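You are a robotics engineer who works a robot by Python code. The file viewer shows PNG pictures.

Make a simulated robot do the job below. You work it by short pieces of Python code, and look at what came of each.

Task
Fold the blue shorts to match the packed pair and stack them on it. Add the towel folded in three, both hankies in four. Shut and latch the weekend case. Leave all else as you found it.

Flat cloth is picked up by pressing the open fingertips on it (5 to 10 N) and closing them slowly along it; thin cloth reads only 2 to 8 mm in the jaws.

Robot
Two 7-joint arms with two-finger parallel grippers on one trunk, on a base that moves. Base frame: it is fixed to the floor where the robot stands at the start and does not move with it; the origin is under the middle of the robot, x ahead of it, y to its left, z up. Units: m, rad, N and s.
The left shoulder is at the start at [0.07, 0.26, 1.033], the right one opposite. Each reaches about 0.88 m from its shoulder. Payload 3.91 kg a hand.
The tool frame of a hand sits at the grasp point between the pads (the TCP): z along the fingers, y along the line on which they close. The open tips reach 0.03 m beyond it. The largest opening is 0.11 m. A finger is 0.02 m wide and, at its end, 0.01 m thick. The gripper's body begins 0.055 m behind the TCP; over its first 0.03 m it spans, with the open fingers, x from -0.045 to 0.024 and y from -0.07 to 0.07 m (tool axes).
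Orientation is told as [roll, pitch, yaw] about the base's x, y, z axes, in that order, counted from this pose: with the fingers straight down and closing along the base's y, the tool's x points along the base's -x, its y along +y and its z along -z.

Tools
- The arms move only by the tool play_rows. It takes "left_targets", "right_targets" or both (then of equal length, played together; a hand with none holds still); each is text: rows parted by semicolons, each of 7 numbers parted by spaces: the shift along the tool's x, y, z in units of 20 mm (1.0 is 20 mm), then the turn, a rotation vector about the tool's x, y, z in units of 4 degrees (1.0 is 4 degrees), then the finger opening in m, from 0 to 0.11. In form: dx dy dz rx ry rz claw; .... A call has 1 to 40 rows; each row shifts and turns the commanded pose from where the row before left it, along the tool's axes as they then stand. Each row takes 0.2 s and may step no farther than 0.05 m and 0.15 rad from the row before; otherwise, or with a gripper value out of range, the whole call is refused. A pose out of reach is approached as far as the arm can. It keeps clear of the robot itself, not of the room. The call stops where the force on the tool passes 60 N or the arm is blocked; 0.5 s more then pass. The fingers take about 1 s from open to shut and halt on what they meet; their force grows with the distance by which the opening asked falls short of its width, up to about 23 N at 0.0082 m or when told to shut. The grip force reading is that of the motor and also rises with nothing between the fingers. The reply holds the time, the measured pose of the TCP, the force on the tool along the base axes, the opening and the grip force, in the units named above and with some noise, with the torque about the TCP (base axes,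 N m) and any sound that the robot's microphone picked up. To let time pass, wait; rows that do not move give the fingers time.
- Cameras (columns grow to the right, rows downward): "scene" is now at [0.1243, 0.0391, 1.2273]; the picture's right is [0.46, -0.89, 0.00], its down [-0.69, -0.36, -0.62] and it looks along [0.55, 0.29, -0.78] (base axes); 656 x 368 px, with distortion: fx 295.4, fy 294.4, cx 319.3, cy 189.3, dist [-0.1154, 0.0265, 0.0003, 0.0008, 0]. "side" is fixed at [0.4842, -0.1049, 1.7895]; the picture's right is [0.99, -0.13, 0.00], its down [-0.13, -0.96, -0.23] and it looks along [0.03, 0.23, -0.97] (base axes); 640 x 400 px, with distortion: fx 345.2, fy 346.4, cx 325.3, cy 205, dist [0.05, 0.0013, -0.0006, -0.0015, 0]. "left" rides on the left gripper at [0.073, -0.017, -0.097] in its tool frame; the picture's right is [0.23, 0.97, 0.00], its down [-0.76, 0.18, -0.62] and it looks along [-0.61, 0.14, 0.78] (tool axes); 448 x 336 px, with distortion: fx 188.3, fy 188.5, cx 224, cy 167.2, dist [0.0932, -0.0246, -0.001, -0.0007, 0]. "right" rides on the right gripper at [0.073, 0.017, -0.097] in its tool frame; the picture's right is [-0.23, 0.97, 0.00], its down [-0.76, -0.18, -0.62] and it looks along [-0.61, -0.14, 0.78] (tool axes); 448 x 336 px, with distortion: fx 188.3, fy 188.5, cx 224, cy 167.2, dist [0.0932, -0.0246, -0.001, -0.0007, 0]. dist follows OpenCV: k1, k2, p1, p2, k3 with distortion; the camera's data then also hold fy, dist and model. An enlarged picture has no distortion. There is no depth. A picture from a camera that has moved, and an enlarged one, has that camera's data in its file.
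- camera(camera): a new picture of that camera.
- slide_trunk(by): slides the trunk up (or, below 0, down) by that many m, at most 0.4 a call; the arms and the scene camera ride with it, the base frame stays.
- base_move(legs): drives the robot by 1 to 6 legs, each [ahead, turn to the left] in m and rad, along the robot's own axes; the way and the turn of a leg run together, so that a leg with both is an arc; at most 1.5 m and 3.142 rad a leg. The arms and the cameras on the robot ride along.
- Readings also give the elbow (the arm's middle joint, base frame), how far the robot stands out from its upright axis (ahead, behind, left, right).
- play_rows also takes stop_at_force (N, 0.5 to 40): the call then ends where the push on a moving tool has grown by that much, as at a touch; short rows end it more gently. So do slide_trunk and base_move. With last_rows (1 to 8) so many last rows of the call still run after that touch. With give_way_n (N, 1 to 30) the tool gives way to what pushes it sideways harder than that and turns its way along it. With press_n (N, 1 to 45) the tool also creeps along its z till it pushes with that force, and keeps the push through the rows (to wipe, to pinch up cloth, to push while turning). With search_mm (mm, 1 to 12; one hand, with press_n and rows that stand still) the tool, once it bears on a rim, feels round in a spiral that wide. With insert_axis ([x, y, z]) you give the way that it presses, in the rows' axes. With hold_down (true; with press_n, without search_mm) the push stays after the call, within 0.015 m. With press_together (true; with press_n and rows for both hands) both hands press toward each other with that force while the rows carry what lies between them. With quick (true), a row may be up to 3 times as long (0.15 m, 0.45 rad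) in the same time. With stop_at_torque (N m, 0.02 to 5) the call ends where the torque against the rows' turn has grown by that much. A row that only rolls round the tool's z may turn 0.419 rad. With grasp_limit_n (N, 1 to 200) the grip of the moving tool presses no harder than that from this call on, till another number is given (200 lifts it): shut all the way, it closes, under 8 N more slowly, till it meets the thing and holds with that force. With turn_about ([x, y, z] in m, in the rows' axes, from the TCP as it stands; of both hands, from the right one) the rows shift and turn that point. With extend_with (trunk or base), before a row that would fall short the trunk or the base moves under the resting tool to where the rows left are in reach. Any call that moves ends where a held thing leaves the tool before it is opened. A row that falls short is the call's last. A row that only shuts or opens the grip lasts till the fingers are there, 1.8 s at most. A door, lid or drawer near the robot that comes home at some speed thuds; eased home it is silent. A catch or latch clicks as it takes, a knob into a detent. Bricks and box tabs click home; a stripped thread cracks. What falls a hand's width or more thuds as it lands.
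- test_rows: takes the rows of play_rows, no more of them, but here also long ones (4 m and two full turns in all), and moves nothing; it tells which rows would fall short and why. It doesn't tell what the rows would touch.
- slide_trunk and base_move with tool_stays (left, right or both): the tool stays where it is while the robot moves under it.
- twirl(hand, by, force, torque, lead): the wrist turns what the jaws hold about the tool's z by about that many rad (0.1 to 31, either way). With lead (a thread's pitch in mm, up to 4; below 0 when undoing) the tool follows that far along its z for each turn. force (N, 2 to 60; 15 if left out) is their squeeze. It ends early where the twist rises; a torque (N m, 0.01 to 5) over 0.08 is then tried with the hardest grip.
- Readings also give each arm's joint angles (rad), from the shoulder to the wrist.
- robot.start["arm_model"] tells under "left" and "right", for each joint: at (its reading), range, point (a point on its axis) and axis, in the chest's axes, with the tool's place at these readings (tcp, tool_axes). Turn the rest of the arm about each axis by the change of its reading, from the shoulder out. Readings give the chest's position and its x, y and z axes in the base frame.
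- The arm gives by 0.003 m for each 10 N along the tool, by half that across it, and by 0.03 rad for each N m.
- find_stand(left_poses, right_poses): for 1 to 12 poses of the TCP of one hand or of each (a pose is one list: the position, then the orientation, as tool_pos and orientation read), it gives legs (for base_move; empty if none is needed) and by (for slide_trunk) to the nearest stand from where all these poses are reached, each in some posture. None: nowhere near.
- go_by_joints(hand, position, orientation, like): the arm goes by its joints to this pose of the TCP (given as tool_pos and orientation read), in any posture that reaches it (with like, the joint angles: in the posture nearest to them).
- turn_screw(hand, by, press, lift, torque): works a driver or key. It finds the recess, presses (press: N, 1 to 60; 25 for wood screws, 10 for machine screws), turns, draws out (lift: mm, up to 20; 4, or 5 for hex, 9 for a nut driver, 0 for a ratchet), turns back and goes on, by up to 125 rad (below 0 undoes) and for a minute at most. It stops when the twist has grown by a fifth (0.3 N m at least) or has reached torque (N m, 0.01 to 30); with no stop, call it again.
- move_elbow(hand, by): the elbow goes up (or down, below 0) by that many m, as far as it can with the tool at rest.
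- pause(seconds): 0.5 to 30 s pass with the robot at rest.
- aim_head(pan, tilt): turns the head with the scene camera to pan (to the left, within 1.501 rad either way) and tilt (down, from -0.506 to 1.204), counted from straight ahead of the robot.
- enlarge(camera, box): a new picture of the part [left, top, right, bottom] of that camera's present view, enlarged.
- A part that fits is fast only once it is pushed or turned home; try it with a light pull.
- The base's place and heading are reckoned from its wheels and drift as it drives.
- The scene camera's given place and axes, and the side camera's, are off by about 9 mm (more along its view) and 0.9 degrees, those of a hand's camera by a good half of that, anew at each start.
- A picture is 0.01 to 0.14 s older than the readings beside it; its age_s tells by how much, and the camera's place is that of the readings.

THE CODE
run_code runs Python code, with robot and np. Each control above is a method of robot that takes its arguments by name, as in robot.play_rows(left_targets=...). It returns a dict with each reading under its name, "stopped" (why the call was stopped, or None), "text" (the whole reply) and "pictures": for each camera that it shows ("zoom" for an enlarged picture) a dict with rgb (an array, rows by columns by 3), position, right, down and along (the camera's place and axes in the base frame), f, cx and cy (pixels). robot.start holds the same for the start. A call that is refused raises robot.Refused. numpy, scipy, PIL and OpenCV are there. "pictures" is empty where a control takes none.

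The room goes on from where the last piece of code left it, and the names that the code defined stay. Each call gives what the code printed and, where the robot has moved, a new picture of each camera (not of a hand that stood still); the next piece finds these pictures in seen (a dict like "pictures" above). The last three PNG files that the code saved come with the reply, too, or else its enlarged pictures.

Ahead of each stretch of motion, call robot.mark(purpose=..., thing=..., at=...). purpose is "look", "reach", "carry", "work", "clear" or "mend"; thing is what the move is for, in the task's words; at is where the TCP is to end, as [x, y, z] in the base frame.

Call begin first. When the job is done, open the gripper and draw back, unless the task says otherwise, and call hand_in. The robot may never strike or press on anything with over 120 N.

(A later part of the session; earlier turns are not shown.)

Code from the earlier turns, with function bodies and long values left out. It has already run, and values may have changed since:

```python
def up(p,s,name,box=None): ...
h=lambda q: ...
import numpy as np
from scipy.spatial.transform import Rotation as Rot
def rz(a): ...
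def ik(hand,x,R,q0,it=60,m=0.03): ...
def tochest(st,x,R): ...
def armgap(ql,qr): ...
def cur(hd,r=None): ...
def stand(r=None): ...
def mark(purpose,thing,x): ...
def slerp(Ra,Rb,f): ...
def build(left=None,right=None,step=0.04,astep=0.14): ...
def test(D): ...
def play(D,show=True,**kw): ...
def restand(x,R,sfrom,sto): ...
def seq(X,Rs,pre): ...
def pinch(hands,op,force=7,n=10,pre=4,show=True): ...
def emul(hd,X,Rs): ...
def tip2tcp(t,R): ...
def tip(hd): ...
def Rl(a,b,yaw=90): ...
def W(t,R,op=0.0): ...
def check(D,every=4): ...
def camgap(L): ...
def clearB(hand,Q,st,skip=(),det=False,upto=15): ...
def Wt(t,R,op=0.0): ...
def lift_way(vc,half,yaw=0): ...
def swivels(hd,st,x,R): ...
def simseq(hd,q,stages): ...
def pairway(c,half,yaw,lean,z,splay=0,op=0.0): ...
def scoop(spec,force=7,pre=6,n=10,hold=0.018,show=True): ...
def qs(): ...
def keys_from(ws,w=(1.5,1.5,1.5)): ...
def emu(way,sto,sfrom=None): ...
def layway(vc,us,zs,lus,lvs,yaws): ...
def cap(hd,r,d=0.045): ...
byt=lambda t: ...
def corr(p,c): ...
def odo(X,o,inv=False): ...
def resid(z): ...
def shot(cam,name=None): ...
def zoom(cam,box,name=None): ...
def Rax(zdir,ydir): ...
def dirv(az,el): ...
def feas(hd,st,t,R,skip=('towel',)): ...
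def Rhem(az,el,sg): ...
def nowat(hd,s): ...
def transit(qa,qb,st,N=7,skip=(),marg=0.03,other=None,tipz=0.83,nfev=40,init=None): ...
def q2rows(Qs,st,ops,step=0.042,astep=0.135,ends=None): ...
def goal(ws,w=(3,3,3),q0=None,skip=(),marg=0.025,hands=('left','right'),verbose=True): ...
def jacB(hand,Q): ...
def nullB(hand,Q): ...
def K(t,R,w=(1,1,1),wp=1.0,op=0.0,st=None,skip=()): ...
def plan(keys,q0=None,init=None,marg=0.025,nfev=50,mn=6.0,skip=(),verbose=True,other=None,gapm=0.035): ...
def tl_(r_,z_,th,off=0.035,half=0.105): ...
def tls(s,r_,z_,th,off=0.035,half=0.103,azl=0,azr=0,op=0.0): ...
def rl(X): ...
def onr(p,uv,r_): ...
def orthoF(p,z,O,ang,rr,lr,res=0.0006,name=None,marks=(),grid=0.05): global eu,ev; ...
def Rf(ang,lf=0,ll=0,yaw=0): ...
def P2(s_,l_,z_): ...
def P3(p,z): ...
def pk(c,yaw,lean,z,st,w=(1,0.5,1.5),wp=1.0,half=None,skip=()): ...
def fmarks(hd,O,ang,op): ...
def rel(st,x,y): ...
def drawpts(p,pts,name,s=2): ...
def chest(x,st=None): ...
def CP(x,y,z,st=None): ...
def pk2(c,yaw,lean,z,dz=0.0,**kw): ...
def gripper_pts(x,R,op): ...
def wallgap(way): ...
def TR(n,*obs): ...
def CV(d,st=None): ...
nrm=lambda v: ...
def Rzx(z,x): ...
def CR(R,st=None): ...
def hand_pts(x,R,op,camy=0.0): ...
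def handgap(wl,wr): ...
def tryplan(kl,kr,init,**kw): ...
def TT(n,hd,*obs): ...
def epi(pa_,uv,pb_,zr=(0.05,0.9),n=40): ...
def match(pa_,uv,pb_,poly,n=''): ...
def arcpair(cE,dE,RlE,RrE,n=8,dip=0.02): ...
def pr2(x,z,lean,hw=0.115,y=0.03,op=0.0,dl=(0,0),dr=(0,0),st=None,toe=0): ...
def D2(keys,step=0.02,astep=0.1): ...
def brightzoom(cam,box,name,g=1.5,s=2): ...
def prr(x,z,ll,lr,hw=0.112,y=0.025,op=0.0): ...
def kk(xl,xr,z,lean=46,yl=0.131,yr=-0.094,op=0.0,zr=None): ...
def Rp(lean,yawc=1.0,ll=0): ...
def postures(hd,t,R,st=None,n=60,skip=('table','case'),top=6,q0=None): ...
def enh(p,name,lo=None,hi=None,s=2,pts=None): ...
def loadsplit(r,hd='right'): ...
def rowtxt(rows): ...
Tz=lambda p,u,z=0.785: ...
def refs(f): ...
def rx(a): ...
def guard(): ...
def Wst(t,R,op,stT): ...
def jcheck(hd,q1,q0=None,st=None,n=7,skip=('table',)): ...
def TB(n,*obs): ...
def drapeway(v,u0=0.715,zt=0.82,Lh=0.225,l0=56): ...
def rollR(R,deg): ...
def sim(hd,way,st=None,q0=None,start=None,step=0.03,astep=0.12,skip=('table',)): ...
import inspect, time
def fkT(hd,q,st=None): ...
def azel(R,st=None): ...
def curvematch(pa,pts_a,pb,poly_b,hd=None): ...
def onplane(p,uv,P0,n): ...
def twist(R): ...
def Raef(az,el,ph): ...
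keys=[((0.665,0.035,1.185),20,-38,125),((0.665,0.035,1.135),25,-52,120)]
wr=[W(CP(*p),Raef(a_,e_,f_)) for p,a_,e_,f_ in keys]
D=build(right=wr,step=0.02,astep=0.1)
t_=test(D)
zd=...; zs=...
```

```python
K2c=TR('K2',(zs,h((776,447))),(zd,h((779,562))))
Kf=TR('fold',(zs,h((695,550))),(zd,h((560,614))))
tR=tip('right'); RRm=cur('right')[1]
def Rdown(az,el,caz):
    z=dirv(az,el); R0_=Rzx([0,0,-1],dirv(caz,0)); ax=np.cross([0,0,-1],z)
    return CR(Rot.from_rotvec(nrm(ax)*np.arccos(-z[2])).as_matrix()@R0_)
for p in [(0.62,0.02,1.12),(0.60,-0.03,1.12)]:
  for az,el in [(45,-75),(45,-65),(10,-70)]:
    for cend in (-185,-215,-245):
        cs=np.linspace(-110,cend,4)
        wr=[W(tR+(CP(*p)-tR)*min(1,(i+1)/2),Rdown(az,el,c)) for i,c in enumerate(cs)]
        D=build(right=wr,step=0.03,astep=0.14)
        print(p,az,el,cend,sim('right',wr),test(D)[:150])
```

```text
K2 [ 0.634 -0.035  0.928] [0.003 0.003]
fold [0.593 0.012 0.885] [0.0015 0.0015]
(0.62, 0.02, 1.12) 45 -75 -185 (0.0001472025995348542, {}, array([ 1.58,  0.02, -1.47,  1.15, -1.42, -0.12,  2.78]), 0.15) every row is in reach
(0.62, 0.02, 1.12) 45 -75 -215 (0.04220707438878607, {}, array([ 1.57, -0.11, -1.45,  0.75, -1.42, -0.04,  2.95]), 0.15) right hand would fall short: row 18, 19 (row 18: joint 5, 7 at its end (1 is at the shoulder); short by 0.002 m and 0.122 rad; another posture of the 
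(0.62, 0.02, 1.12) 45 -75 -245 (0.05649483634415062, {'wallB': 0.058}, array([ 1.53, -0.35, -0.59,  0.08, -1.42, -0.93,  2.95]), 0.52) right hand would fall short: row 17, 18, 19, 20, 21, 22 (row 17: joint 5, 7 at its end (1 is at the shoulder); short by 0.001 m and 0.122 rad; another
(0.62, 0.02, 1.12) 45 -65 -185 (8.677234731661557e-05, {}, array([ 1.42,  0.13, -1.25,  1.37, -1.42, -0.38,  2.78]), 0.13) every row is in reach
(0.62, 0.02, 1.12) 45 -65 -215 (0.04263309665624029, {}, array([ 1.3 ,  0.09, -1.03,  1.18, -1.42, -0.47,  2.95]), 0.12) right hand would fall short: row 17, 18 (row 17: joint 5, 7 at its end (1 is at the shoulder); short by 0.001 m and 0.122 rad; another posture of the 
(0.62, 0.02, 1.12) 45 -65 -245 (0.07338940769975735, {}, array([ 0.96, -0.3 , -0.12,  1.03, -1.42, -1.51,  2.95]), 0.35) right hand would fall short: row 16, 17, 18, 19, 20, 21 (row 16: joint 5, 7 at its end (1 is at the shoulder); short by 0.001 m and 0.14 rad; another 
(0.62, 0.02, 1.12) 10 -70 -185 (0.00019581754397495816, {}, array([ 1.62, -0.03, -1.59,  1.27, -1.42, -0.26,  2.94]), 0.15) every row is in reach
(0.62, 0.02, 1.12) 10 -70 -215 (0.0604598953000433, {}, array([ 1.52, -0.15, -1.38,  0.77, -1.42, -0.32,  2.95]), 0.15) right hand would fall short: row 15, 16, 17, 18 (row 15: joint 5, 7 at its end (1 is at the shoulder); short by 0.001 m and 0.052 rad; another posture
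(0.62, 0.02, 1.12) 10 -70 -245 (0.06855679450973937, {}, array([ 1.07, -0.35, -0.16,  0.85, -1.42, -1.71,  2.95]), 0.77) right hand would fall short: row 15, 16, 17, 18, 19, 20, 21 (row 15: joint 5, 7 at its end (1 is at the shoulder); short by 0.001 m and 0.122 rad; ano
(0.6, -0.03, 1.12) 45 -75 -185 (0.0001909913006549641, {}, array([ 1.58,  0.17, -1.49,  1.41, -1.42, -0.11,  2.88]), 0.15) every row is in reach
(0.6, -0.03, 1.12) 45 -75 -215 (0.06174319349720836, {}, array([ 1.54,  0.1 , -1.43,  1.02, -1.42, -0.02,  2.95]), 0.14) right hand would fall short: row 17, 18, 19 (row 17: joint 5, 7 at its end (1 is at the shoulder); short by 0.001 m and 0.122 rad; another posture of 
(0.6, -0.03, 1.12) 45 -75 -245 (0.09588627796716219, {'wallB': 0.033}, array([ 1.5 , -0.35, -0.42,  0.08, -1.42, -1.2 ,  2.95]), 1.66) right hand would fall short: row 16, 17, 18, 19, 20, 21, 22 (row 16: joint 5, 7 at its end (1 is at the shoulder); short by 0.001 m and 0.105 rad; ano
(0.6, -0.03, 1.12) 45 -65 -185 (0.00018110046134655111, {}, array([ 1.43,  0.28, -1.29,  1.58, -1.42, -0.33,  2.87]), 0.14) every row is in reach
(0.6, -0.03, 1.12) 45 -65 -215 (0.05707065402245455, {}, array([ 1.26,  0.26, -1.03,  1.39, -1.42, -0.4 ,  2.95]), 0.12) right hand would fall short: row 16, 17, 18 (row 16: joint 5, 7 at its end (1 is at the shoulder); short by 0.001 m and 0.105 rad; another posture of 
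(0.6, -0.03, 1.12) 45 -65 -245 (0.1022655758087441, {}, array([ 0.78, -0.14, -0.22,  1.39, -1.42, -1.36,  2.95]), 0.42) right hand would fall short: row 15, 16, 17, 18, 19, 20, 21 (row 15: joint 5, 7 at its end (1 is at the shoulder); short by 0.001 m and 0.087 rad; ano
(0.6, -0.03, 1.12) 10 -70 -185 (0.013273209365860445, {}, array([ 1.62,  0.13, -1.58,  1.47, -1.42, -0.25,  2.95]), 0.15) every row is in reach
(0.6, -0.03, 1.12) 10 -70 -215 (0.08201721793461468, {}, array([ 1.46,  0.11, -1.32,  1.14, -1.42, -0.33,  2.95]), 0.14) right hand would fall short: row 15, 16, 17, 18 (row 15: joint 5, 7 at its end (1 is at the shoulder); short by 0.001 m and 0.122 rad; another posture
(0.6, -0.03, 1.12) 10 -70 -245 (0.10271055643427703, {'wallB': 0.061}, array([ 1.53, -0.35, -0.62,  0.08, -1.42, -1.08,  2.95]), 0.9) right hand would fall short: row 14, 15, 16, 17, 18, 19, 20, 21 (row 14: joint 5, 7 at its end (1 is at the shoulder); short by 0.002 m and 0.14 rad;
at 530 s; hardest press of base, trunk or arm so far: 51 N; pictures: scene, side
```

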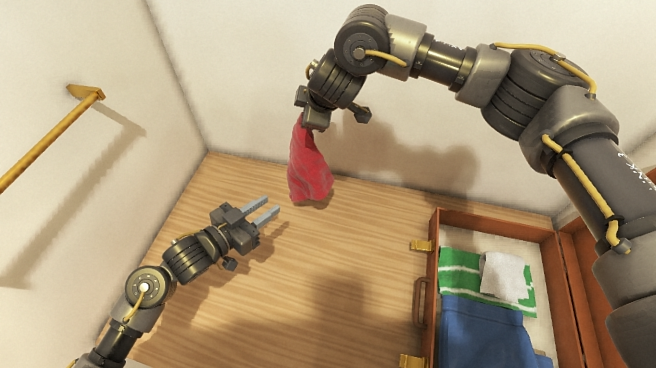

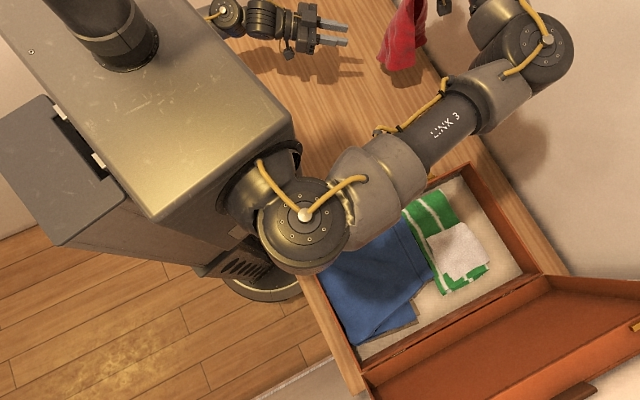

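```python
qr0=qs()['right']
def camaz(R):
    Rc=rz(-stand()[2])@R; z=Rc[:,2]; ax=np.cross(z,[0,0,-1]); x=Rot.from_rotvec(nrm(ax)*np.arccos(-z[2])).apply(Rc[:,0]); return np.degrees(np.arctan2(x[1],x[0]))
print(camaz(RRm))
for p,az,el,c in [((0.64,0.02,1.125),15,-60,-240),((0.66,0.02,1.125),15,-65,-240),((0.64,0.0,1.125),0,-60,-240)]:
    print(p,az,el,c)
    o=postures('right',CP(*p),Rdown(az,el,c),top=5,n=80)
    if not o: continue
    qe=[k for k in o if k[0]>0.03]
    qe=min(qe,key=lambda k:np.abs(k[1]-qr0).max())[1] if qe else o[0][1]
    print('chosen',qe.round(2))
    for f in np.linspace(0,1,6):
        t_,R_=fkT('right',qr0+(qe-qr0)*f); print('    ',chest(t_).round(3),azel(R_)[:14],'caz %.0f'%camaz(R_))
```

```text
-95.18267364233286
(0.64, 0.02, 1.125) 15 -60 -240
   [ 1.56  0.05 -1.51  1.4  -1.36 -0.48 -2.39] cam 0.120 wallB 0.121 self 0.146
   [ 1.69  0.04 -1.75  1.44 -1.19 -0.34 -2.28] cam 0.118 wallB 0.121 self 0.144
   [ 1.83 -0.01 -1.99  1.48 -1.01 -0.21 -2.17] cam 0.117 wallB 0.121 self 0.136
   [ 2.   -0.13 -2.32  1.53 -0.7  -0.06 -1.97] cam 0.115 self 0.117 wallB 0.121
   [ 0.75 -0.21 -0.59  1.57  0.29 -1.82  1.42] cam 0.065 self 0.067 wallB 0.121
chosen [ 0.72 -0.27 -0.42  1.57 -0.14 -1.82  1.69]
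     [0.665 0.035 1.135] az 25 el -52 x caz -95
     [0.665 0.121 1.179] az 33 el -38 x caz -113
     [0.673 0.148 1.223] az 29 el -28 x caz -142
     [0.684 0.123 1.234] az 21 el -29 x caz -176
     [0.68  0.071 1.197] az 13 el -41 x caz 149
     [0.64  0.02  1.125] az 15 el -60 x caz 120
(0.66, 0.02, 1.125) 15 -65 -240
   [ 1.6  -0.   -1.56  1.2  -1.32 -0.32 -2.51] wallB 0.093 cam 0.120 self 0.141
   [ 1.7  -0.01 -1.76  1.24 -1.19 -0.18 -2.41] wallB 0.093 cam 0.118 self 0.139
   [ 1.96 -0.13 -2.3   1.35 -0.75  0.11 -2.09] wallB 0.093 cam 0.114 self 0.118
   [ 2.05 -0.23 -2.52  1.38 -0.52  0.19 -1.93] wallB 0.093 self 0.106 cam 0.113
   [ 0.81 -0.28 -0.42  1.41  0.05 -1.83  1.52] cam 0.069 self 0.070 wallB 0.093
chosen [ 0.81 -0.28 -0.42  1.41  0.05 -1.83  1.52]
     [0.665 0.035 1.135] az 25 el -52 x caz -95
     [0.68  0.121 1.192] az 31 el -36 x caz -114
     [0.699 0.141 1.242] az 26 el -27 x caz -144
     [0.716 0.109 1.25 ] az 16 el -29 x caz -179
     [0.708 0.058 1.204] az 8 el -43 x[ caz 147
     [0.66  0.02  1.125] az 15 el -65 x caz 120
(0.64, 0.0, 1.125) 0 -60 -240
   [ 1.72 -0.02 -1.8   1.41 -1.3  -0.34 -2.24] cam 0.118 wallB 0.122 self 0.138
   [ 0.77 -0.18 -0.58  1.57 -0.03 -1.88  1.68] self 0.073 cam 0.074 wallB 0.122
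   [ 0.8  -0.15 -0.68  1.57  0.21 -1.88  1.55] cam 0.068 self 0.078 wallB 0.122
   [ 0.75 -0.25 -0.42  1.56 -0.41 -1.89  1.91] self 0.065 cam 0.082 wallB 0.122
   [ 0.75 -0.35 -0.19  1.49 -0.92 -1.94  2.21] self 0.061 cam 0.088 wallB 0.122
chosen [ 0.77 -0.18 -0.58  1.57 -0.03 -1.88  1.68]
     [0.665 0.035 1.135] az 25 el -52 x caz -95
     [0.674 0.11  1.176] az 30 el -37 x caz -114
     [0.686 0.129 1.215] az 25 el -28 x caz -143
     [0.695 0.1   1.223] az 15 el -29 x caz -177
     [0.685 0.048 1.189] az 5 el -40 x[ caz 149
     [ 0.64  -0.     1.125] az -0 el -60 x caz 120
at 530 s; hardest press of base, trunk or arm so far: 51 N; pictures: none, as the robot has not moved
```

```python
for p,az,el,cend in [((0.66,0.05,1.125),30,-72,-192),((0.65,0.06,1.125),35,-72,-195),((0.65,0.05,1.125),20,-72,-190)]:
    cs=np.linspace(-110,cend,4)
    wr=[W(tR+(CP(*p)-tR)*min(1,(i+1)/2),Rdown(25+(az-25)*min(1,(i+1)/2),-52+(el+52)*min(1,(i+1)/1.5),c)) for i,c in enumerate(cs)]
    D=build(right=wr,step=0.03,astep=0.12)
    print(p,az,el,cend,sim('right',wr),test(D)[:150])
for az,el in [(0,-30),(15,-30),(30,-30)]:
    print(az,el); postures('left',CP(0.60,0.10,0.92),CR(Rzx(dirv(az,el),[0,0,-1])),top=5,skip=('case',))
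```

```text
(0.66, 0.05, 1.125) 30 -72 -192 (0.00019274029223410606, {}, array([ 1.55, -0.13, -1.37,  0.84, -1.42, -0.28,  2.7 ]), 0.12) every row is in reach
(0.65, 0.06, 1.125) 35 -72 -195 (9.49439273126064e-05, {}, array([ 1.55, -0.13, -1.37,  0.88, -1.42, -0.27,  2.79]), 0.12) every row is in reach
(0.65, 0.05, 1.125) 20 -72 -190 (0.00010628250738720485, {}, array([ 1.58, -0.14, -1.47,  0.93, -1.42, -0.25,  2.77]), 0.12) every row is in reach
0 -30
   [ 1.4  -0.05 -2.52  1.6  -0.82 -1.23 -2.94] table 0.109 cam 0.121 self 0.134
   [ 1.29  0.19 -2.32  1.65 -0.22 -1.34  2.52] rail 0.102 table 0.109 cam 0.118
   [ 0.99  0.33 -2.07  1.61  0.74 -1.26  1.33] cam 0.087 rail 0.096 table 0.109
   [ 1.24  0.24 -2.29  1.65  0.05 -1.34  2.22] rail 0.086 table 0.109 cam 0.112
   [ 1.11  0.31 -2.2   1.63  0.52 -1.31  1.66] rail 0.081 cam 0.097 table 0.109
15 -30
   [ 1.12  0.05 -1.93  1.39 -1.29 -1.42 -2.95] table 0.109 cam 0.116 self 0.123
   [ 1.34 -0.25 -2.52  1.38 -1.32 -0.98 -2.36] table 0.109 self 0.111 cam 0.115
   [ 1.06  0.14 -1.83  1.46 -0.98 -1.51  2.94] table 0.109 cam 0.116 self 0.130
   [ 1.05  0.2  -1.85  1.52 -0.64 -1.53  2.62] table 0.109 cam 0.113 rail 0.127
   [ 1.04  0.23 -1.9   1.55 -0.3  -1.54  2.33] cam 0.108 table 0.109 rail 0.118
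30 -30
   [ 0.89  0.12 -1.59  1.36 -0.55 -1.71  2.46] cam 0.104 table 0.109 self 0.112
   [ 0.88  0.04 -1.46  1.23 -1.17 -1.72  2.95] self 0.100 cam 0.108 table 0.109
   [ 0.92  0.14 -1.75  1.4  -0.02 -1.71  2.06] cam 0.095 table 0.109 self 0.116
   [ 0.94  0.13 -1.89  1.38  0.44 -1.71  1.73] cam 0.084 table 0.109 self 0.115
   [ 0.94  0.09 -1.98  1.33  0.79 -1.72  1.47] cam 0.072 table 0.109 self 0.109
at 530 s; hardest press of base, trunk or arm so far: 51 N; pictures: scene, side
```

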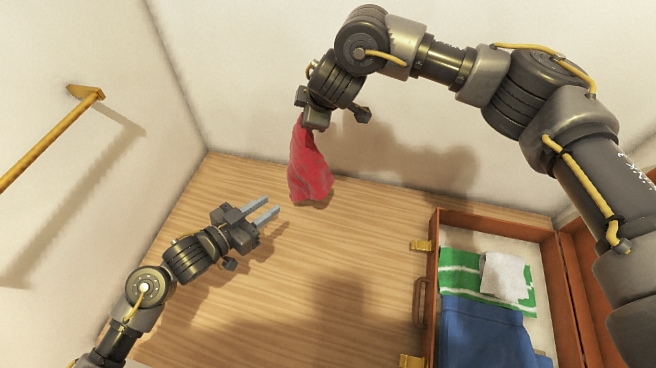

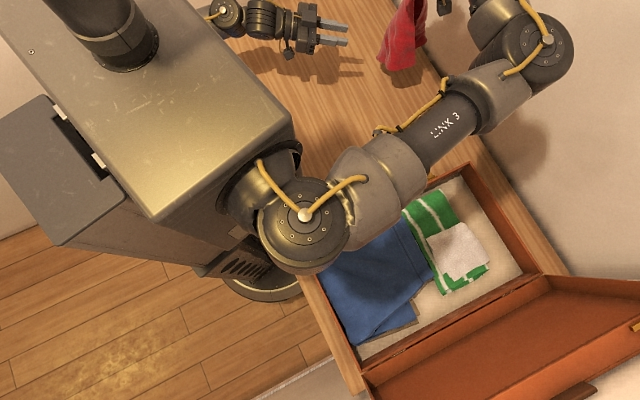

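```python
p,az,el,cend=(0.65,0.05,1.128),28,-74,-196
cs=np.linspace(-110,cend,4)
wr=[W(tR+(CP(*p)-tR)*min(1,(i+1)/2),Rdown(25+(az-25)*min(1,(i+1)/2),-52+(el+52)*min(1,(i+1)/1.5),c)) for i,c in enumerate(cs)]
D=build(right=wr,step=0.03,astep=0.11); t_=test(D); print(len(D['right']),t_,sim('right',wr))
if 'every row' in t_:
    mark('carry','red hanky',wr[-1][0]); r=play(D); time.sleep(3)
    zs=brightzoom('scene',[225,100,375,240],'zs.png',g=1.25); zd=brightzoom('side',[320,0,460,90],'zd.png',g=1.4); pl=shot('left'); up(pl,2,'zl.png')
```

```text
19 every row is in reach (9.333831173236218e-05, {}, array([ 1.6 , -0.14, -1.47,  0.86, -1.42, -0.18,  2.83]), 0.1)
t 534.7 stopped: None stand [0.302 0.052 0.249 1.384]
  l [0.738  0.3016 1.0155] lean [ 77. -66.] yaw-28 open 0.0296 grip 0.2 F [-0.6 -0.5 -0.5] q [-0.06  0.42 -0.31  1.99 -0.43 -0.26  0.44] cam 0.106
  r [0.9128 0.2549 1.156 ] lean [12. 11.] yaw-0 open 0.0018 grip 23.1 F [ 0.4  0.5 -0.4] q [ 1.66 -0.14 -1.64  0.93 -1.33 -0.04  2.92] wallB 0.115
   > right joints allow a turn about the tool's z of: [0.175, -6.283]
   > hardest press of base, trunk or arm so far: 51 N
at 537 s; hardest press of base, trunk or arm so far: 51 N; pictures: scene, right, side, zs.png, zd.png, zl.png
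```

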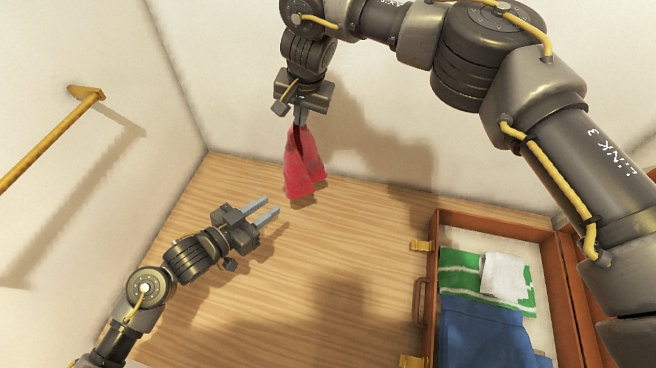

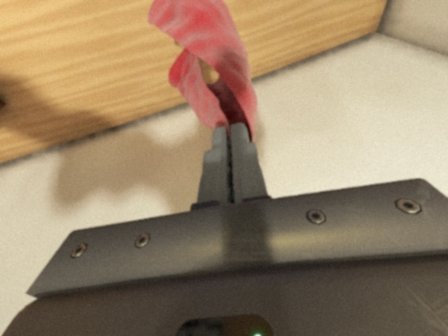

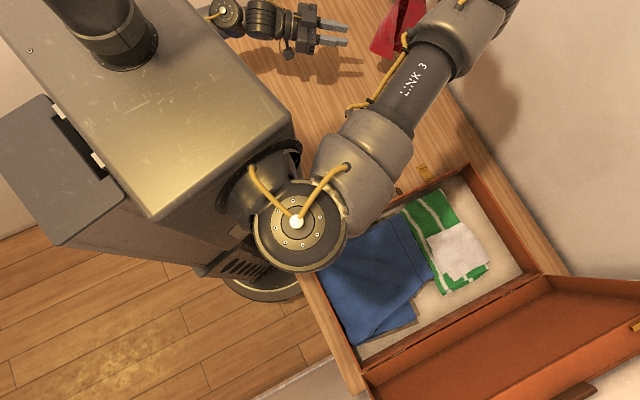

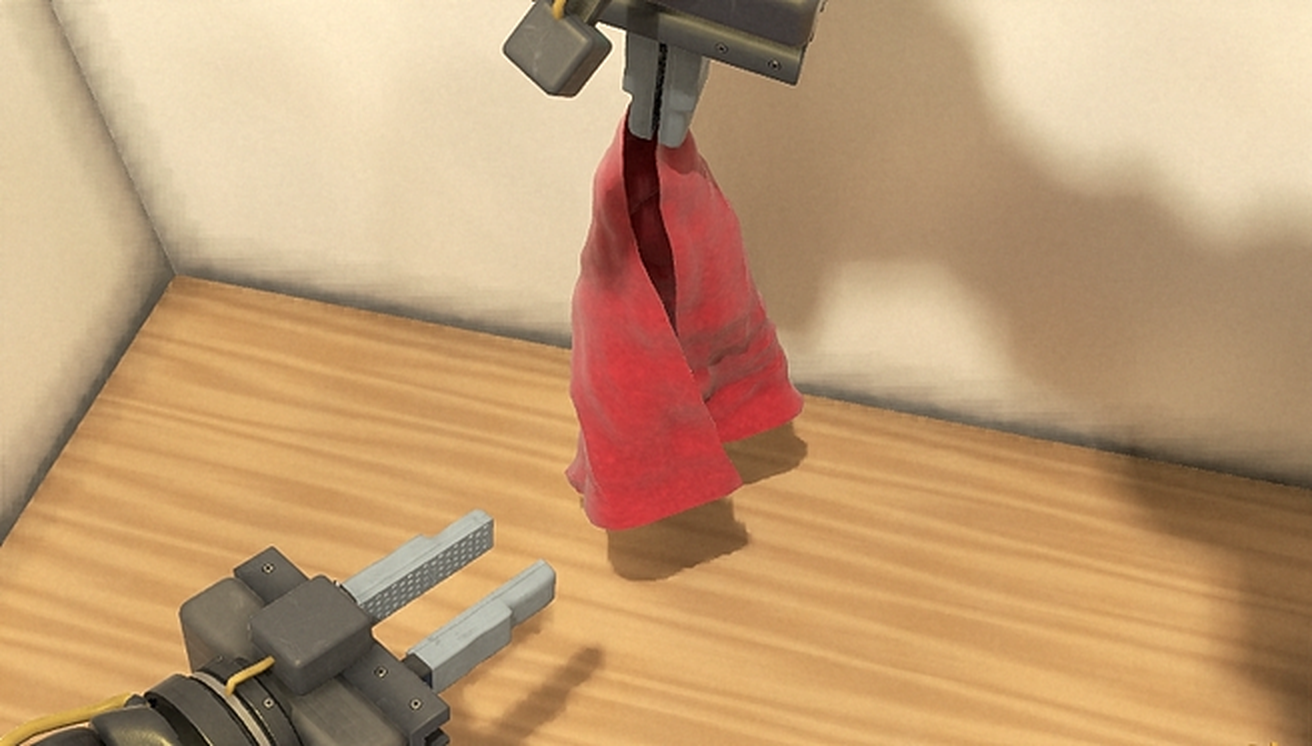

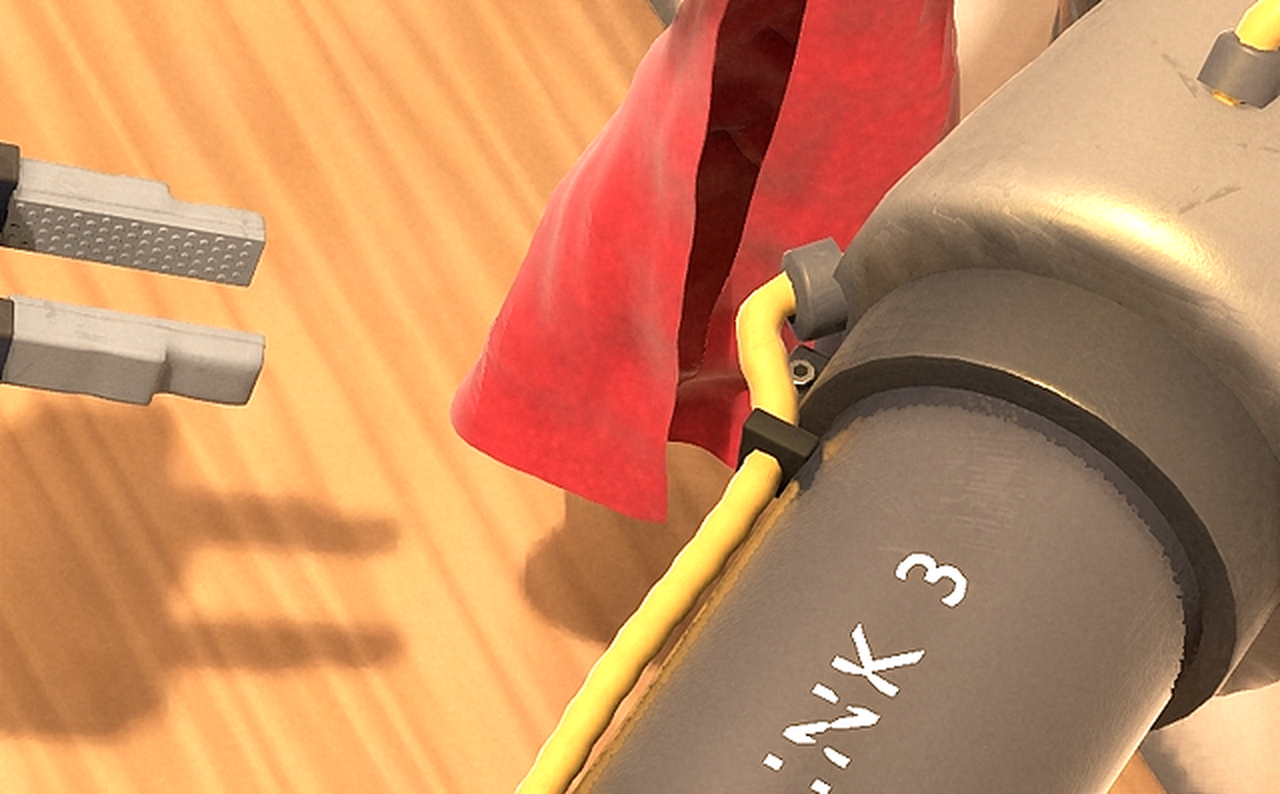

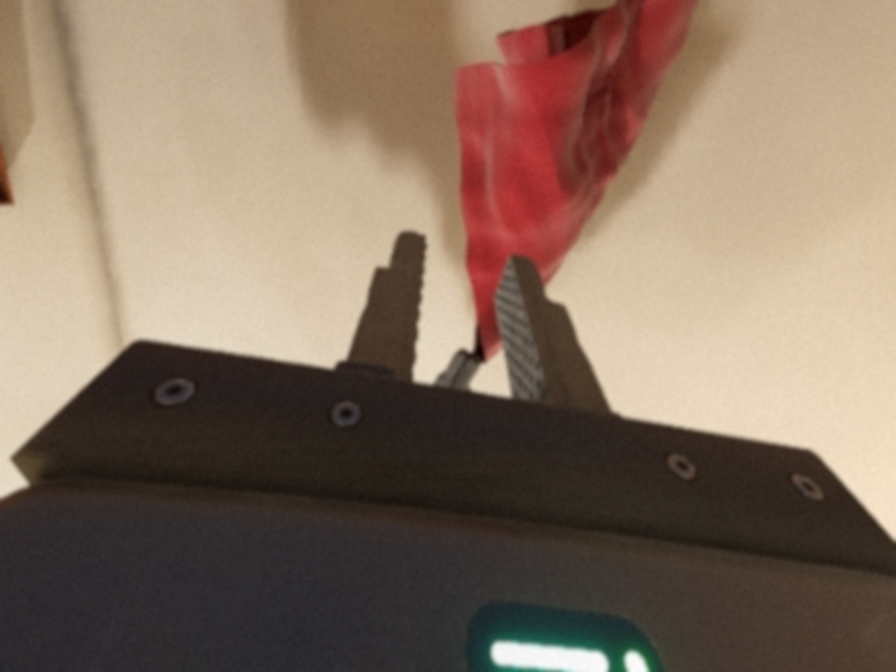

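```python
time.sleep(2)
zs=brightzoom('scene',[255,110,345,210],'zs.png',g=1.25); zd=brightzoom('side',[350,0,440,70],'zd.png',g=1.4); zr=brightzoom('right',[110,0,310,150],'zr.png',g=1.2); zl=brightzoom('left',[190,0,390,150],None or 'zl0.png',g=1.4)
```

```text
at 537 s; hardest press of base, trunk or arm so far: 51 N; pictures: zd.png, zr.png, zl0.png
```

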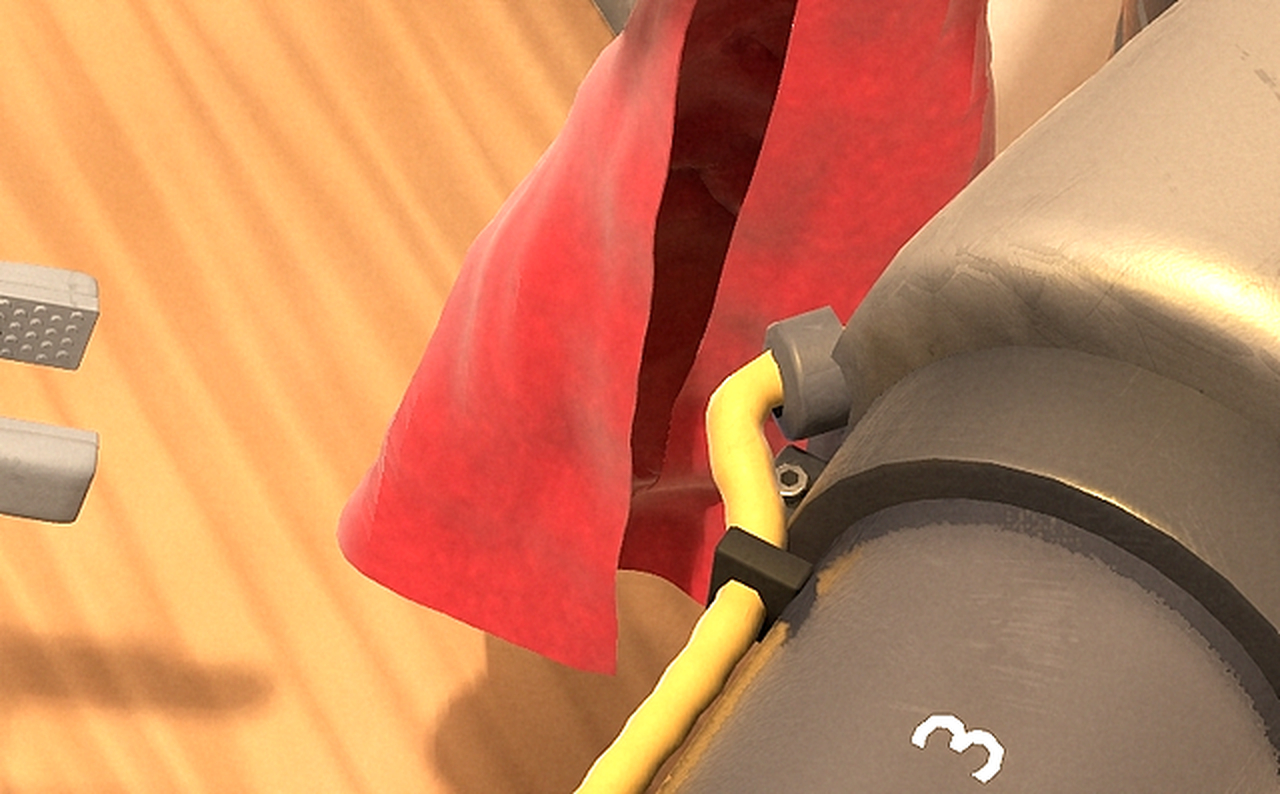

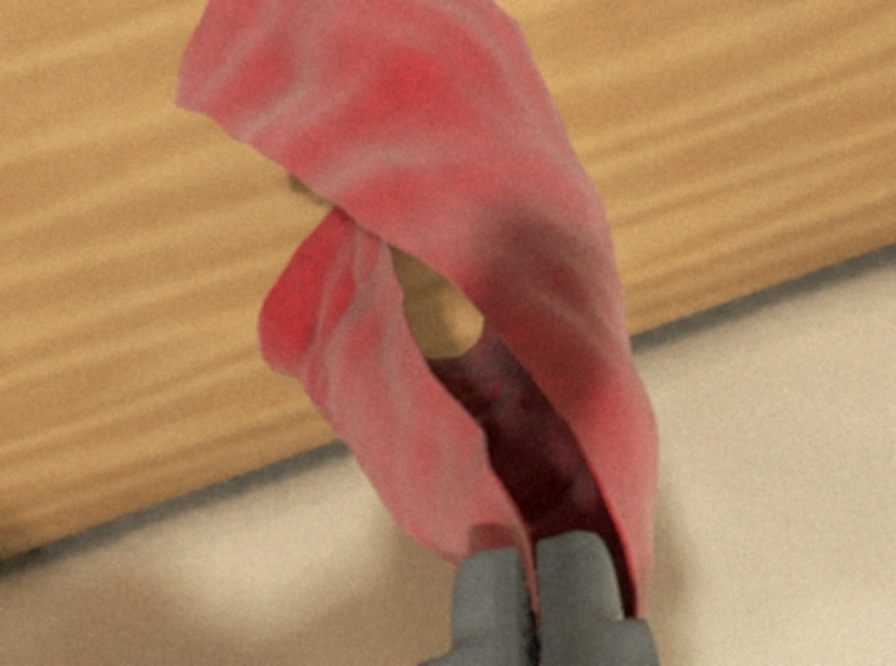

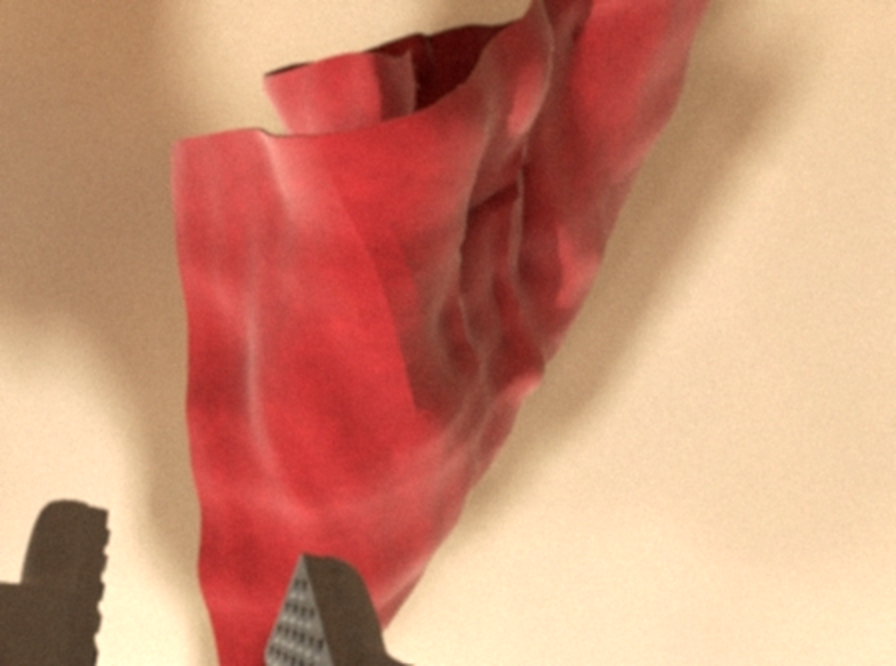

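```python
zs=brightzoom('scene',[255,115,345,205],'zs.png',g=1.3); zl=brightzoom('left',[190,20,330,190],'zl.png',g=1.4)
print(zs['rgb'].shape,zl['rgb'].shape)
```

```text
(373, 656, 3) (333, 448, 3)
at 537 s; hardest press of base, trunk or arm so far: 51 N; pictures: zs.png, zl.png
```

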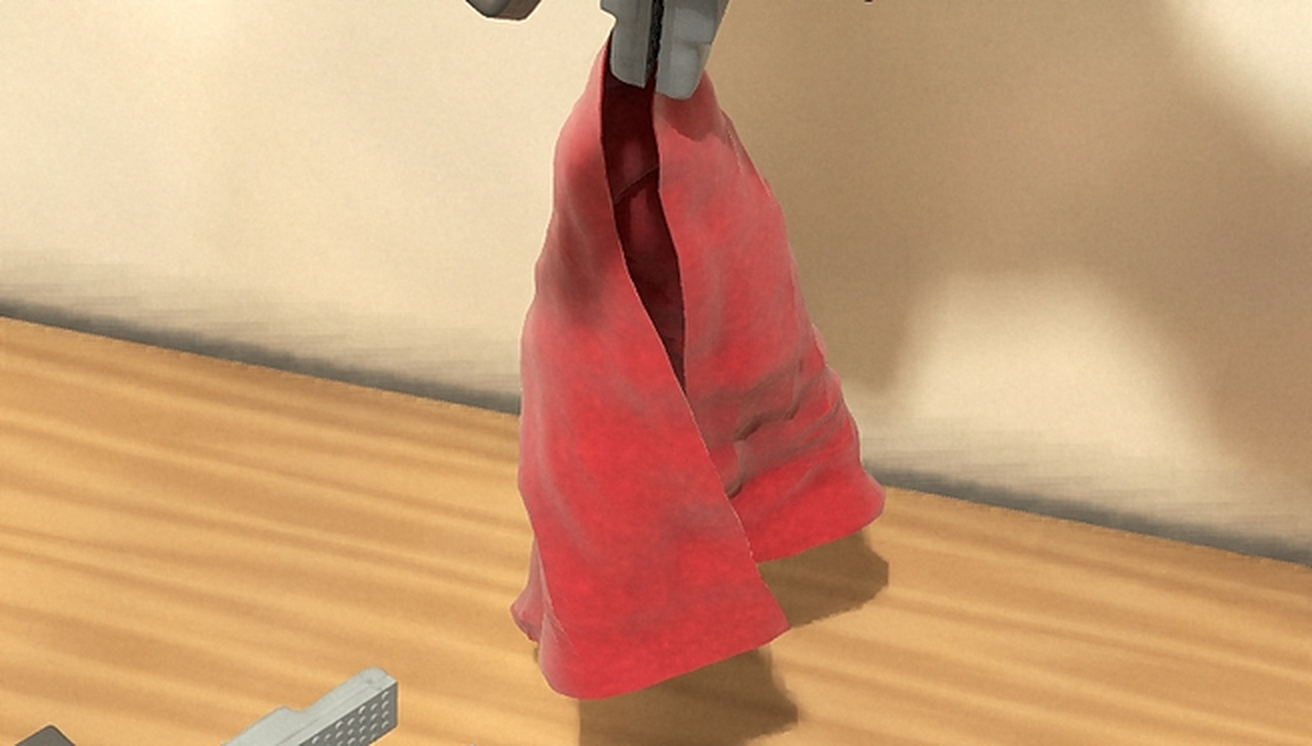

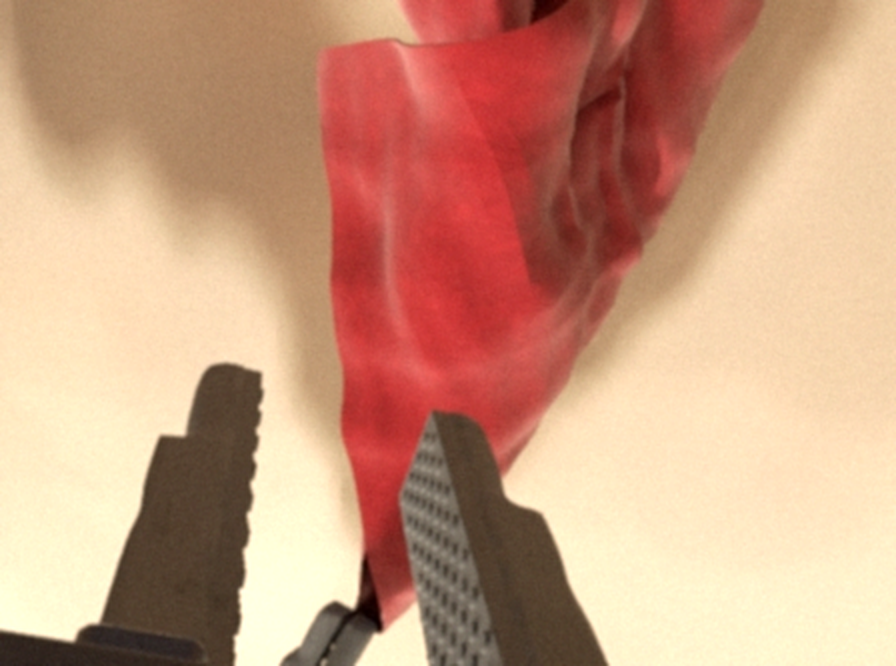

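```python
edge_s=[(604,60),(601,120),(608,180),(622,250),(650,320),(685,395),(718,470),(752,550),(790,627)]
edge_l=[(381,630),(375,590),(365,550),(358,490),(343,435),(342,375),(331,280),(331,200),(320,120),(320,50)]
print('scene+left'); E=curvematch(zs,edge_s,zl,edge_l)
print('scene+side'); E_=curvematch(zs,edge_s[2:],zd,[(697,0),(680,60),(668,170),(655,250),(640,350),(632,450),(630,510),(618,575),(615,675)])
print('scene+right'); E__=curvematch(zs,edge_s,zr,[(637,615),(622,540),(590,460),(550,400),(485,320),(440,275),(390,245),(330,205),(250,145),(177,103)])
print('K3 edge'); E3=curvematch(zs,[(653,100),(660,170),(675,250),(685,330)],zr,[(533,560),(515,510),(488,465),(485,430),(428,360),(405,300),(390,245)])
print('bottom'); Eb=curvematch(zs,[(720,662),(650,688),(590,698),(545,675)],zd,[(615,675),(520,645),(430,607),(355,570),(338,535)])
print(chest(tip('right')))
```

```text
scene+left
(604, 60) [381. 629.] chest [0.652 0.065 1.127] err 0.0000
(601, 120) [378. 611.] chest [0.642 0.066 1.114] err 0.0000
(608, 180) [373. 583.] chest [0.633 0.065 1.099] err 0.0000
(622, 250) [364. 544.] chest [0.623 0.062 1.081] err 0.0001
(650, 320) [356. 484.] chest [0.617 0.055 1.059] err 0.0001
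(685, 395) [343. 408.] chest [0.611 0.046 1.033] err 0.0001
(718, 470) [335. 313.] chest [0.606 0.037 1.003] err 0.0002
(752, 550) [330. 192.] chest [0.602 0.027 0.968] err 0.0000
(790, 627) [320.  50.] chest [0.597 0.016 0.932] err 0.0002
scene+side
(608, 180) [697.   0.] chest [0.62  0.06  1.096] err 0.0119
(622, 250) [697.   0.] chest [0.621 0.061 1.081] err 0.0020
(650, 320) [676.  94.] chest [0.612 0.054 1.064] err 0.0001
(685, 395) [659. 228.] chest [0.605 0.045 1.039] err 0.0000
(718, 470) [639. 357.] chest [0.597 0.036 1.014] err 0.0001
(752, 550) [630. 504.] chest [0.596 0.027 0.976] err 0.0001
(790, 627) [616. 641.] chest [0.588 0.015 0.945] err 0.0000
scene+right
(604, 60) [626. 561.] chest [0.659 0.066 1.121] err 0.0001
(601, 120) [601. 488.] chest [0.659 0.068 1.098] err 0.0000
(608, 180) [336. 209.] chest [0.577 0.058 1.153] err 0.0000
(622, 250) [546. 394.] chest [0.677 0.068 1.027] err 0.0000
(650, 320) [365. 228.] chest [0.605 0.054 1.072] err 0.0000
(685, 395) [264. 155.] chest [0.591 0.044 1.055] err 0.0000
(718, 470) [215. 125.] chest [0.588 0.036 1.025] err 0.0000
(752, 550) [187. 109.] chest [0.589 0.027 0.984] err 0.0000
(790, 627) [177. 103.] chest [0.594 0.017 0.935] err 0.0012
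K3 edge
(653, 100) [527. 544.] chest [0.649 0.052 1.115] err 0.0000
(660, 170) [489. 467.] chest [0.647 0.051 1.09 ] err 0.0000
(675, 250) [473. 416.] chest [0.663 0.05  1.041] err 0.0000
(685, 330) [418. 335.] chest [0.647 0.048 1.021] err 0.0000
bottom
(720, 662) [592. 668.] chest [0.622 0.042 0.876] err 0.0001
(650, 688) [511. 641.] chest [0.621 0.067 0.861] err 0.0000
(590, 698) [504. 638.] chest [0.66  0.096 0.797] err 0.0000
(545, 675) [615. 675.] chest [0.792 0.14  0.617] err 0.0020
[0.6491 0.05   1.1272]
at 537 s; hardest press of base, trunk or arm so far: 51 N; pictures: none, as the robot has not moved
```

```python
ql0=qs()['left']; qr0=qs()['right']; tL=tip('left'); RL=cur('left')[1]
for az in (0,15,30):
    Rt_=CR(Rzx(dirv(az,-12),[0,0,-1])); tt=CP(0.623,0.062,1.075)+CV(dirv(az,-12))*0.028
    print('az',az,'handgap',handgap(W(tt,Rt_,0.02),W(tip('right'),cur('right')[1])).round(3))
    o=postures('left',tt,Rt_,top=0,n=120)
    o=[k for k in o if k[0]>0.035]; o.sort(key=lambda k:np.abs(k[1]-ql0).sum())
    for k in o[:3]:
        qq=k[1]
        way=[W(CP(0.645,0.065,1.0),CR(Rzx(dirv(az-5,-15),[0,0,-1]))),W(CP(0.635,0.07,0.92),CR(Rzx(dirv(az-10,-18),[0,0,-1])))]
        print('  ',qq.round(2),k[2],'armgap %.3f'%armgap(qq,qr0),'->',sim('left',way,q0=qq,start=(tip2tcp(tt,Rt_),Rt_),skip=()))
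```

```text
az 0 handgap 0.041
   [ 0.37  0.01 -0.88  1.68  0.94 -0.64 -0.09] ['self 0.040', 'cam 0.085', 'wallB 0.197'] armgap 0.074 -> (6.554456836934324e-06, {'self': 0.046}, array([ 0.28,  0.15, -0.89,  1.43,  0.55, -0.43,  0.32]), 0.08)
   [ 0.6   0.15 -1.29  1.64  1.19 -0.82  0.13] ['cam 0.075', 'self 0.085', 'rail 0.179'] armgap 0.074 -> (7.185417916446133e-06, {}, array([ 0.49,  0.27, -1.32,  1.4 ,  0.75, -0.58,  0.62]), 0.09)
   [ 0.72  0.19 -1.5   1.62  1.3  -0.92  0.24] ['cam 0.070', 'self 0.103', 'rail 0.171'] armgap 0.074 -> (7.468387394543128e-06, {}, array([ 0.61,  0.3 , -1.53,  1.39,  0.82, -0.67,  0.77]), 0.1)
az 15 handgap 0.039
   [ 1.25  0.15 -1.92  1.62 -0.31 -1.76  2.31] ['cam 0.099', 'rail 0.122', 'self 0.145'] armgap 0.046 -> (5.390428001580216e-06, {}, array([ 1.22,  0.01, -2.38,  1.37, -0.2 , -1.45,  2.6 ]), 0.09)
   [ 1.22  0.15 -1.83  1.6  -0.53 -1.77  2.45] ['cam 0.101', 'rail 0.124', 'self 0.143'] armgap 0.038 -> (6.905916210051177e-06, {}, array([ 1.23, -0.01, -2.38,  1.36, -0.38, -1.44,  2.78]), 0.1)
   [ 1.3   0.13 -2.08  1.62  0.09 -1.76  2.06] ['cam 0.093', 'rail 0.125', 'self 0.146'] armgap 0.059 -> (4.48224275302975e-06, {}, array([ 1.19,  0.05, -2.4 ,  1.38,  0.16, -1.45,  2.27]), 0.06)
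az 30 handgap 0.038
   [ 1.08  0.06 -1.62  1.42 -0.55 -1.95  2.37] ['cam 0.091', 'self 0.123', 'wallB 0.159'] armgap 0.040 -> (7.478825189675532e-06, {}, array([ 1.06, -0.02, -2.03,  1.19, -0.46, -1.58,  2.63]), 0.08)
   [ 1.16  0.07 -1.83  1.46 -0.09 -1.93  2.08] ['cam 0.085', 'self 0.130', 'rail 0.158'] armgap 0.049 -> (5.217408779402405e-06, {}, array([ 1.05,  0.01, -2.09,  1.22, -0.03, -1.59,  2.27]), 0.06)
   [ 1.21  0.05 -1.98  1.45  0.24 -1.93  1.89] ['cam 0.079', 'self 0.131', 'wallB 0.159'] armgap 0.055 -> (5.394736566140056e-06, {}, array([ 1.03,  0.01, -2.14,  1.21,  0.27, -1.59,  2.02]), 0.06)
at 537 s; hardest press of base, trunk or arm so far: 51 N; pictures: none, as the robot has not moved
```

```python
st=stand()
Rt_=CR(Rzx(dirv(6,-12),[0,0,-1])); tin=CP(0.645,0.078,1.066); pre=tin-Rt_[:,2]*0.05
o=postures('left',pre,Rt_,top=0,n=150); o=[k for k in o if k[0]>0.03]; o.sort(key=lambda k:np.abs(k[1]-ql0).sum())
for k in o[:5]:
    qe=k[1]
    way=[W(*fkT('left',ql0+(qe-ql0)*f),0.04) for f in (.2,.4,.6,.8,1)]
    print(qe.round(2),k[2],sim('left',way+[W(tin,Rt_,0.04)]),[chest(w[0]+0.03*w[1][:,2]).round(2) for w in way])
```

```text
[ 1.27  0.22 -1.95  1.87 -0.53 -1.82  2.5 ] ['rail 0.095', 'cam 0.100', 'self 0.155'] (0.00012828709463600068, {'self': 0.057, 'cam': 0.058}, array([ 1.44,  0.11, -2.43,  1.71,  0.56, -1.66,  1.89]), 0.43) [array([0.51, 0.01, 1.  ]), array([ 0.5 , -0.04,  0.99]), array([ 0.51, -0.04,  0.98]), array([0.54, 0.01, 1.  ]), array([0.6 , 0.07, 1.08])]
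[ 1.33  0.21 -2.07  1.88 -0.32 -1.81  2.4 ] ['cam 0.098', 'rail 0.099', 'self 0.156'] (0.00014037207023640913, {'self': 0.05, 'cam': 0.043}, array([ 1.44,  0.11, -2.43,  1.71,  0.56, -1.66,  1.89]), 0.47) [array([0.51, 0.01, 1.01]), array([ 0.5 , -0.05,  1.  ]), array([ 0.51, -0.06,  0.99]), array([ 0.54, -0.01,  1.01]), array([0.6 , 0.07, 1.08])]
[ 1.19  0.23 -1.8   1.85 -0.8  -1.85  2.62] ['rail 0.096', 'cam 0.100', 'self 0.151'] (0.00019864828405475097, {'self': 0.065, 'cam': 0.068}, array([ 1.44,  0.11, -2.43,  1.71,  0.56, -1.66,  1.89]), 0.3) [array([0.5 , 0.02, 0.99]), array([ 0.49, -0.03,  0.97]), array([ 0.5 , -0.02,  0.97]), array([0.55, 0.02, 1.  ]), array([0.6 , 0.07, 1.08])]
[ 1.03  0.22 -1.54  1.81 -1.23 -1.91  2.81] ['cam 0.098', 'rail 0.119', 'self 0.138'] (0.00018945979448287467, {}, array([ 1.42,  0.16, -2.26,  1.73,  0.06, -1.65,  2.22]), 0.27) [array([0.49, 0.03, 0.97]), array([ 0.48, -0.  ,  0.94]), array([0.5 , 0.01, 0.94]), array([0.55, 0.05, 0.98]), array([0.6 , 0.07, 1.08])]
[ 1.4   0.16 -2.23  1.88 -0.01 -1.81  2.26] ['cam 0.096', 'rail 0.112', 'self 0.155'] (0.00018461659351383535, {'self': 0.036, 'cam': 0.048}, array([ 0.49,  0.06, -1.12,  1.62,  1.25, -0.72, -0.05]), 0.47) [array([ 0.52, -0.  ,  1.02]), array([ 0.5 , -0.07,  1.02]), array([ 0.5 , -0.08,  1.01]), array([ 0.54, -0.02,  1.01]), array([0.6 , 0.07, 1.08])]
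at 537 s; hardest press of base, trunk or arm so far: 51 N; pictures: none, as the robot has not moved
```

```python
Rp=CR(Rzx(dirv(-2,-12),[0,0,-1])); pre=CP(0.598,0.077,1.075)
for seed in ([0.5,0.1,-1.1,1.75,1.2,-0.8,0],[0.65,0.2,-1.35,1.75,1.3,-0.9,0.1]):
    qe,e=ik('left',*tochest(st,tip2tcp(pre,Rp),Rp),np.array(seed),m=0.05); print(qe.round(2),e)
    for bow in (0,1):
        way=[]
        for f in (.2,.4,.6,.8,1):
            t_,R_=fkT('left',ql0+(qe-ql0)*f); way.append(W(t_,R_,0.04))
        print(sim('left',way),sim('left',way+[W(tin,Rt_,0.04)]),[chest(w[0]+0.03*w[1][:,2]).round(2) for w in way]); break
way=[W(tL+(pre-tL)*f,slerp(RL,Rp,f),0.04) for f in (.33,.66,1)]
print('straight',sim('left',way),test(build(left=way+[W(tin,Rt_,0.04)])))
```

```text
[ 0.43  0.18 -1.18  1.87  1.23 -0.75 -0.11] 1.5155140046665215e-05
(3.8920797117947746e-05, {'self': -0.019}, array([-0.  , -0.31, -0.38,  1.93,  0.47, -0.53, -0.48]), 0.17) (3.8920797117947746e-05, {'self': -0.029}, array([ 0.14, -0.35, -0.39,  1.7 ,  0.65, -0.4 , -0.46]), 0.17) [array([0.55, 0.1 , 1.04]), array([0.59, 0.09, 1.06]), array([0.6 , 0.09, 1.07]), array([0.61, 0.08, 1.08]), array([0.6 , 0.08, 1.08])]
[ 0.58  0.23 -1.41  1.85  1.42 -0.83 -0.04] 2.1664162805673068e-05
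(2.8498321449102783e-05, {'self': -0.018}, array([-0.  , -0.3 , -0.39,  1.93,  0.48, -0.53, -0.47]), 0.15) (2.8498321449102783e-05, {'self': -0.029}, array([ 0.14, -0.35, -0.39,  1.7 ,  0.65, -0.4 , -0.46]), 0.15) [array([0.56, 0.09, 1.04]), array([0.59, 0.08, 1.06]), array([0.61, 0.07, 1.08]), array([0.61, 0.07, 1.08]), array([0.6 , 0.08, 1.08])]
straight (0.00010251295125045286, {'self': -0.02}, array([-0.01, -0.32, -0.37,  1.93,  0.46, -0.53, -0.48]), 0.21) every row is in reach
at 537 s; hardest press of base, trunk or arm so far: 51 N; pictures: scene, side
```

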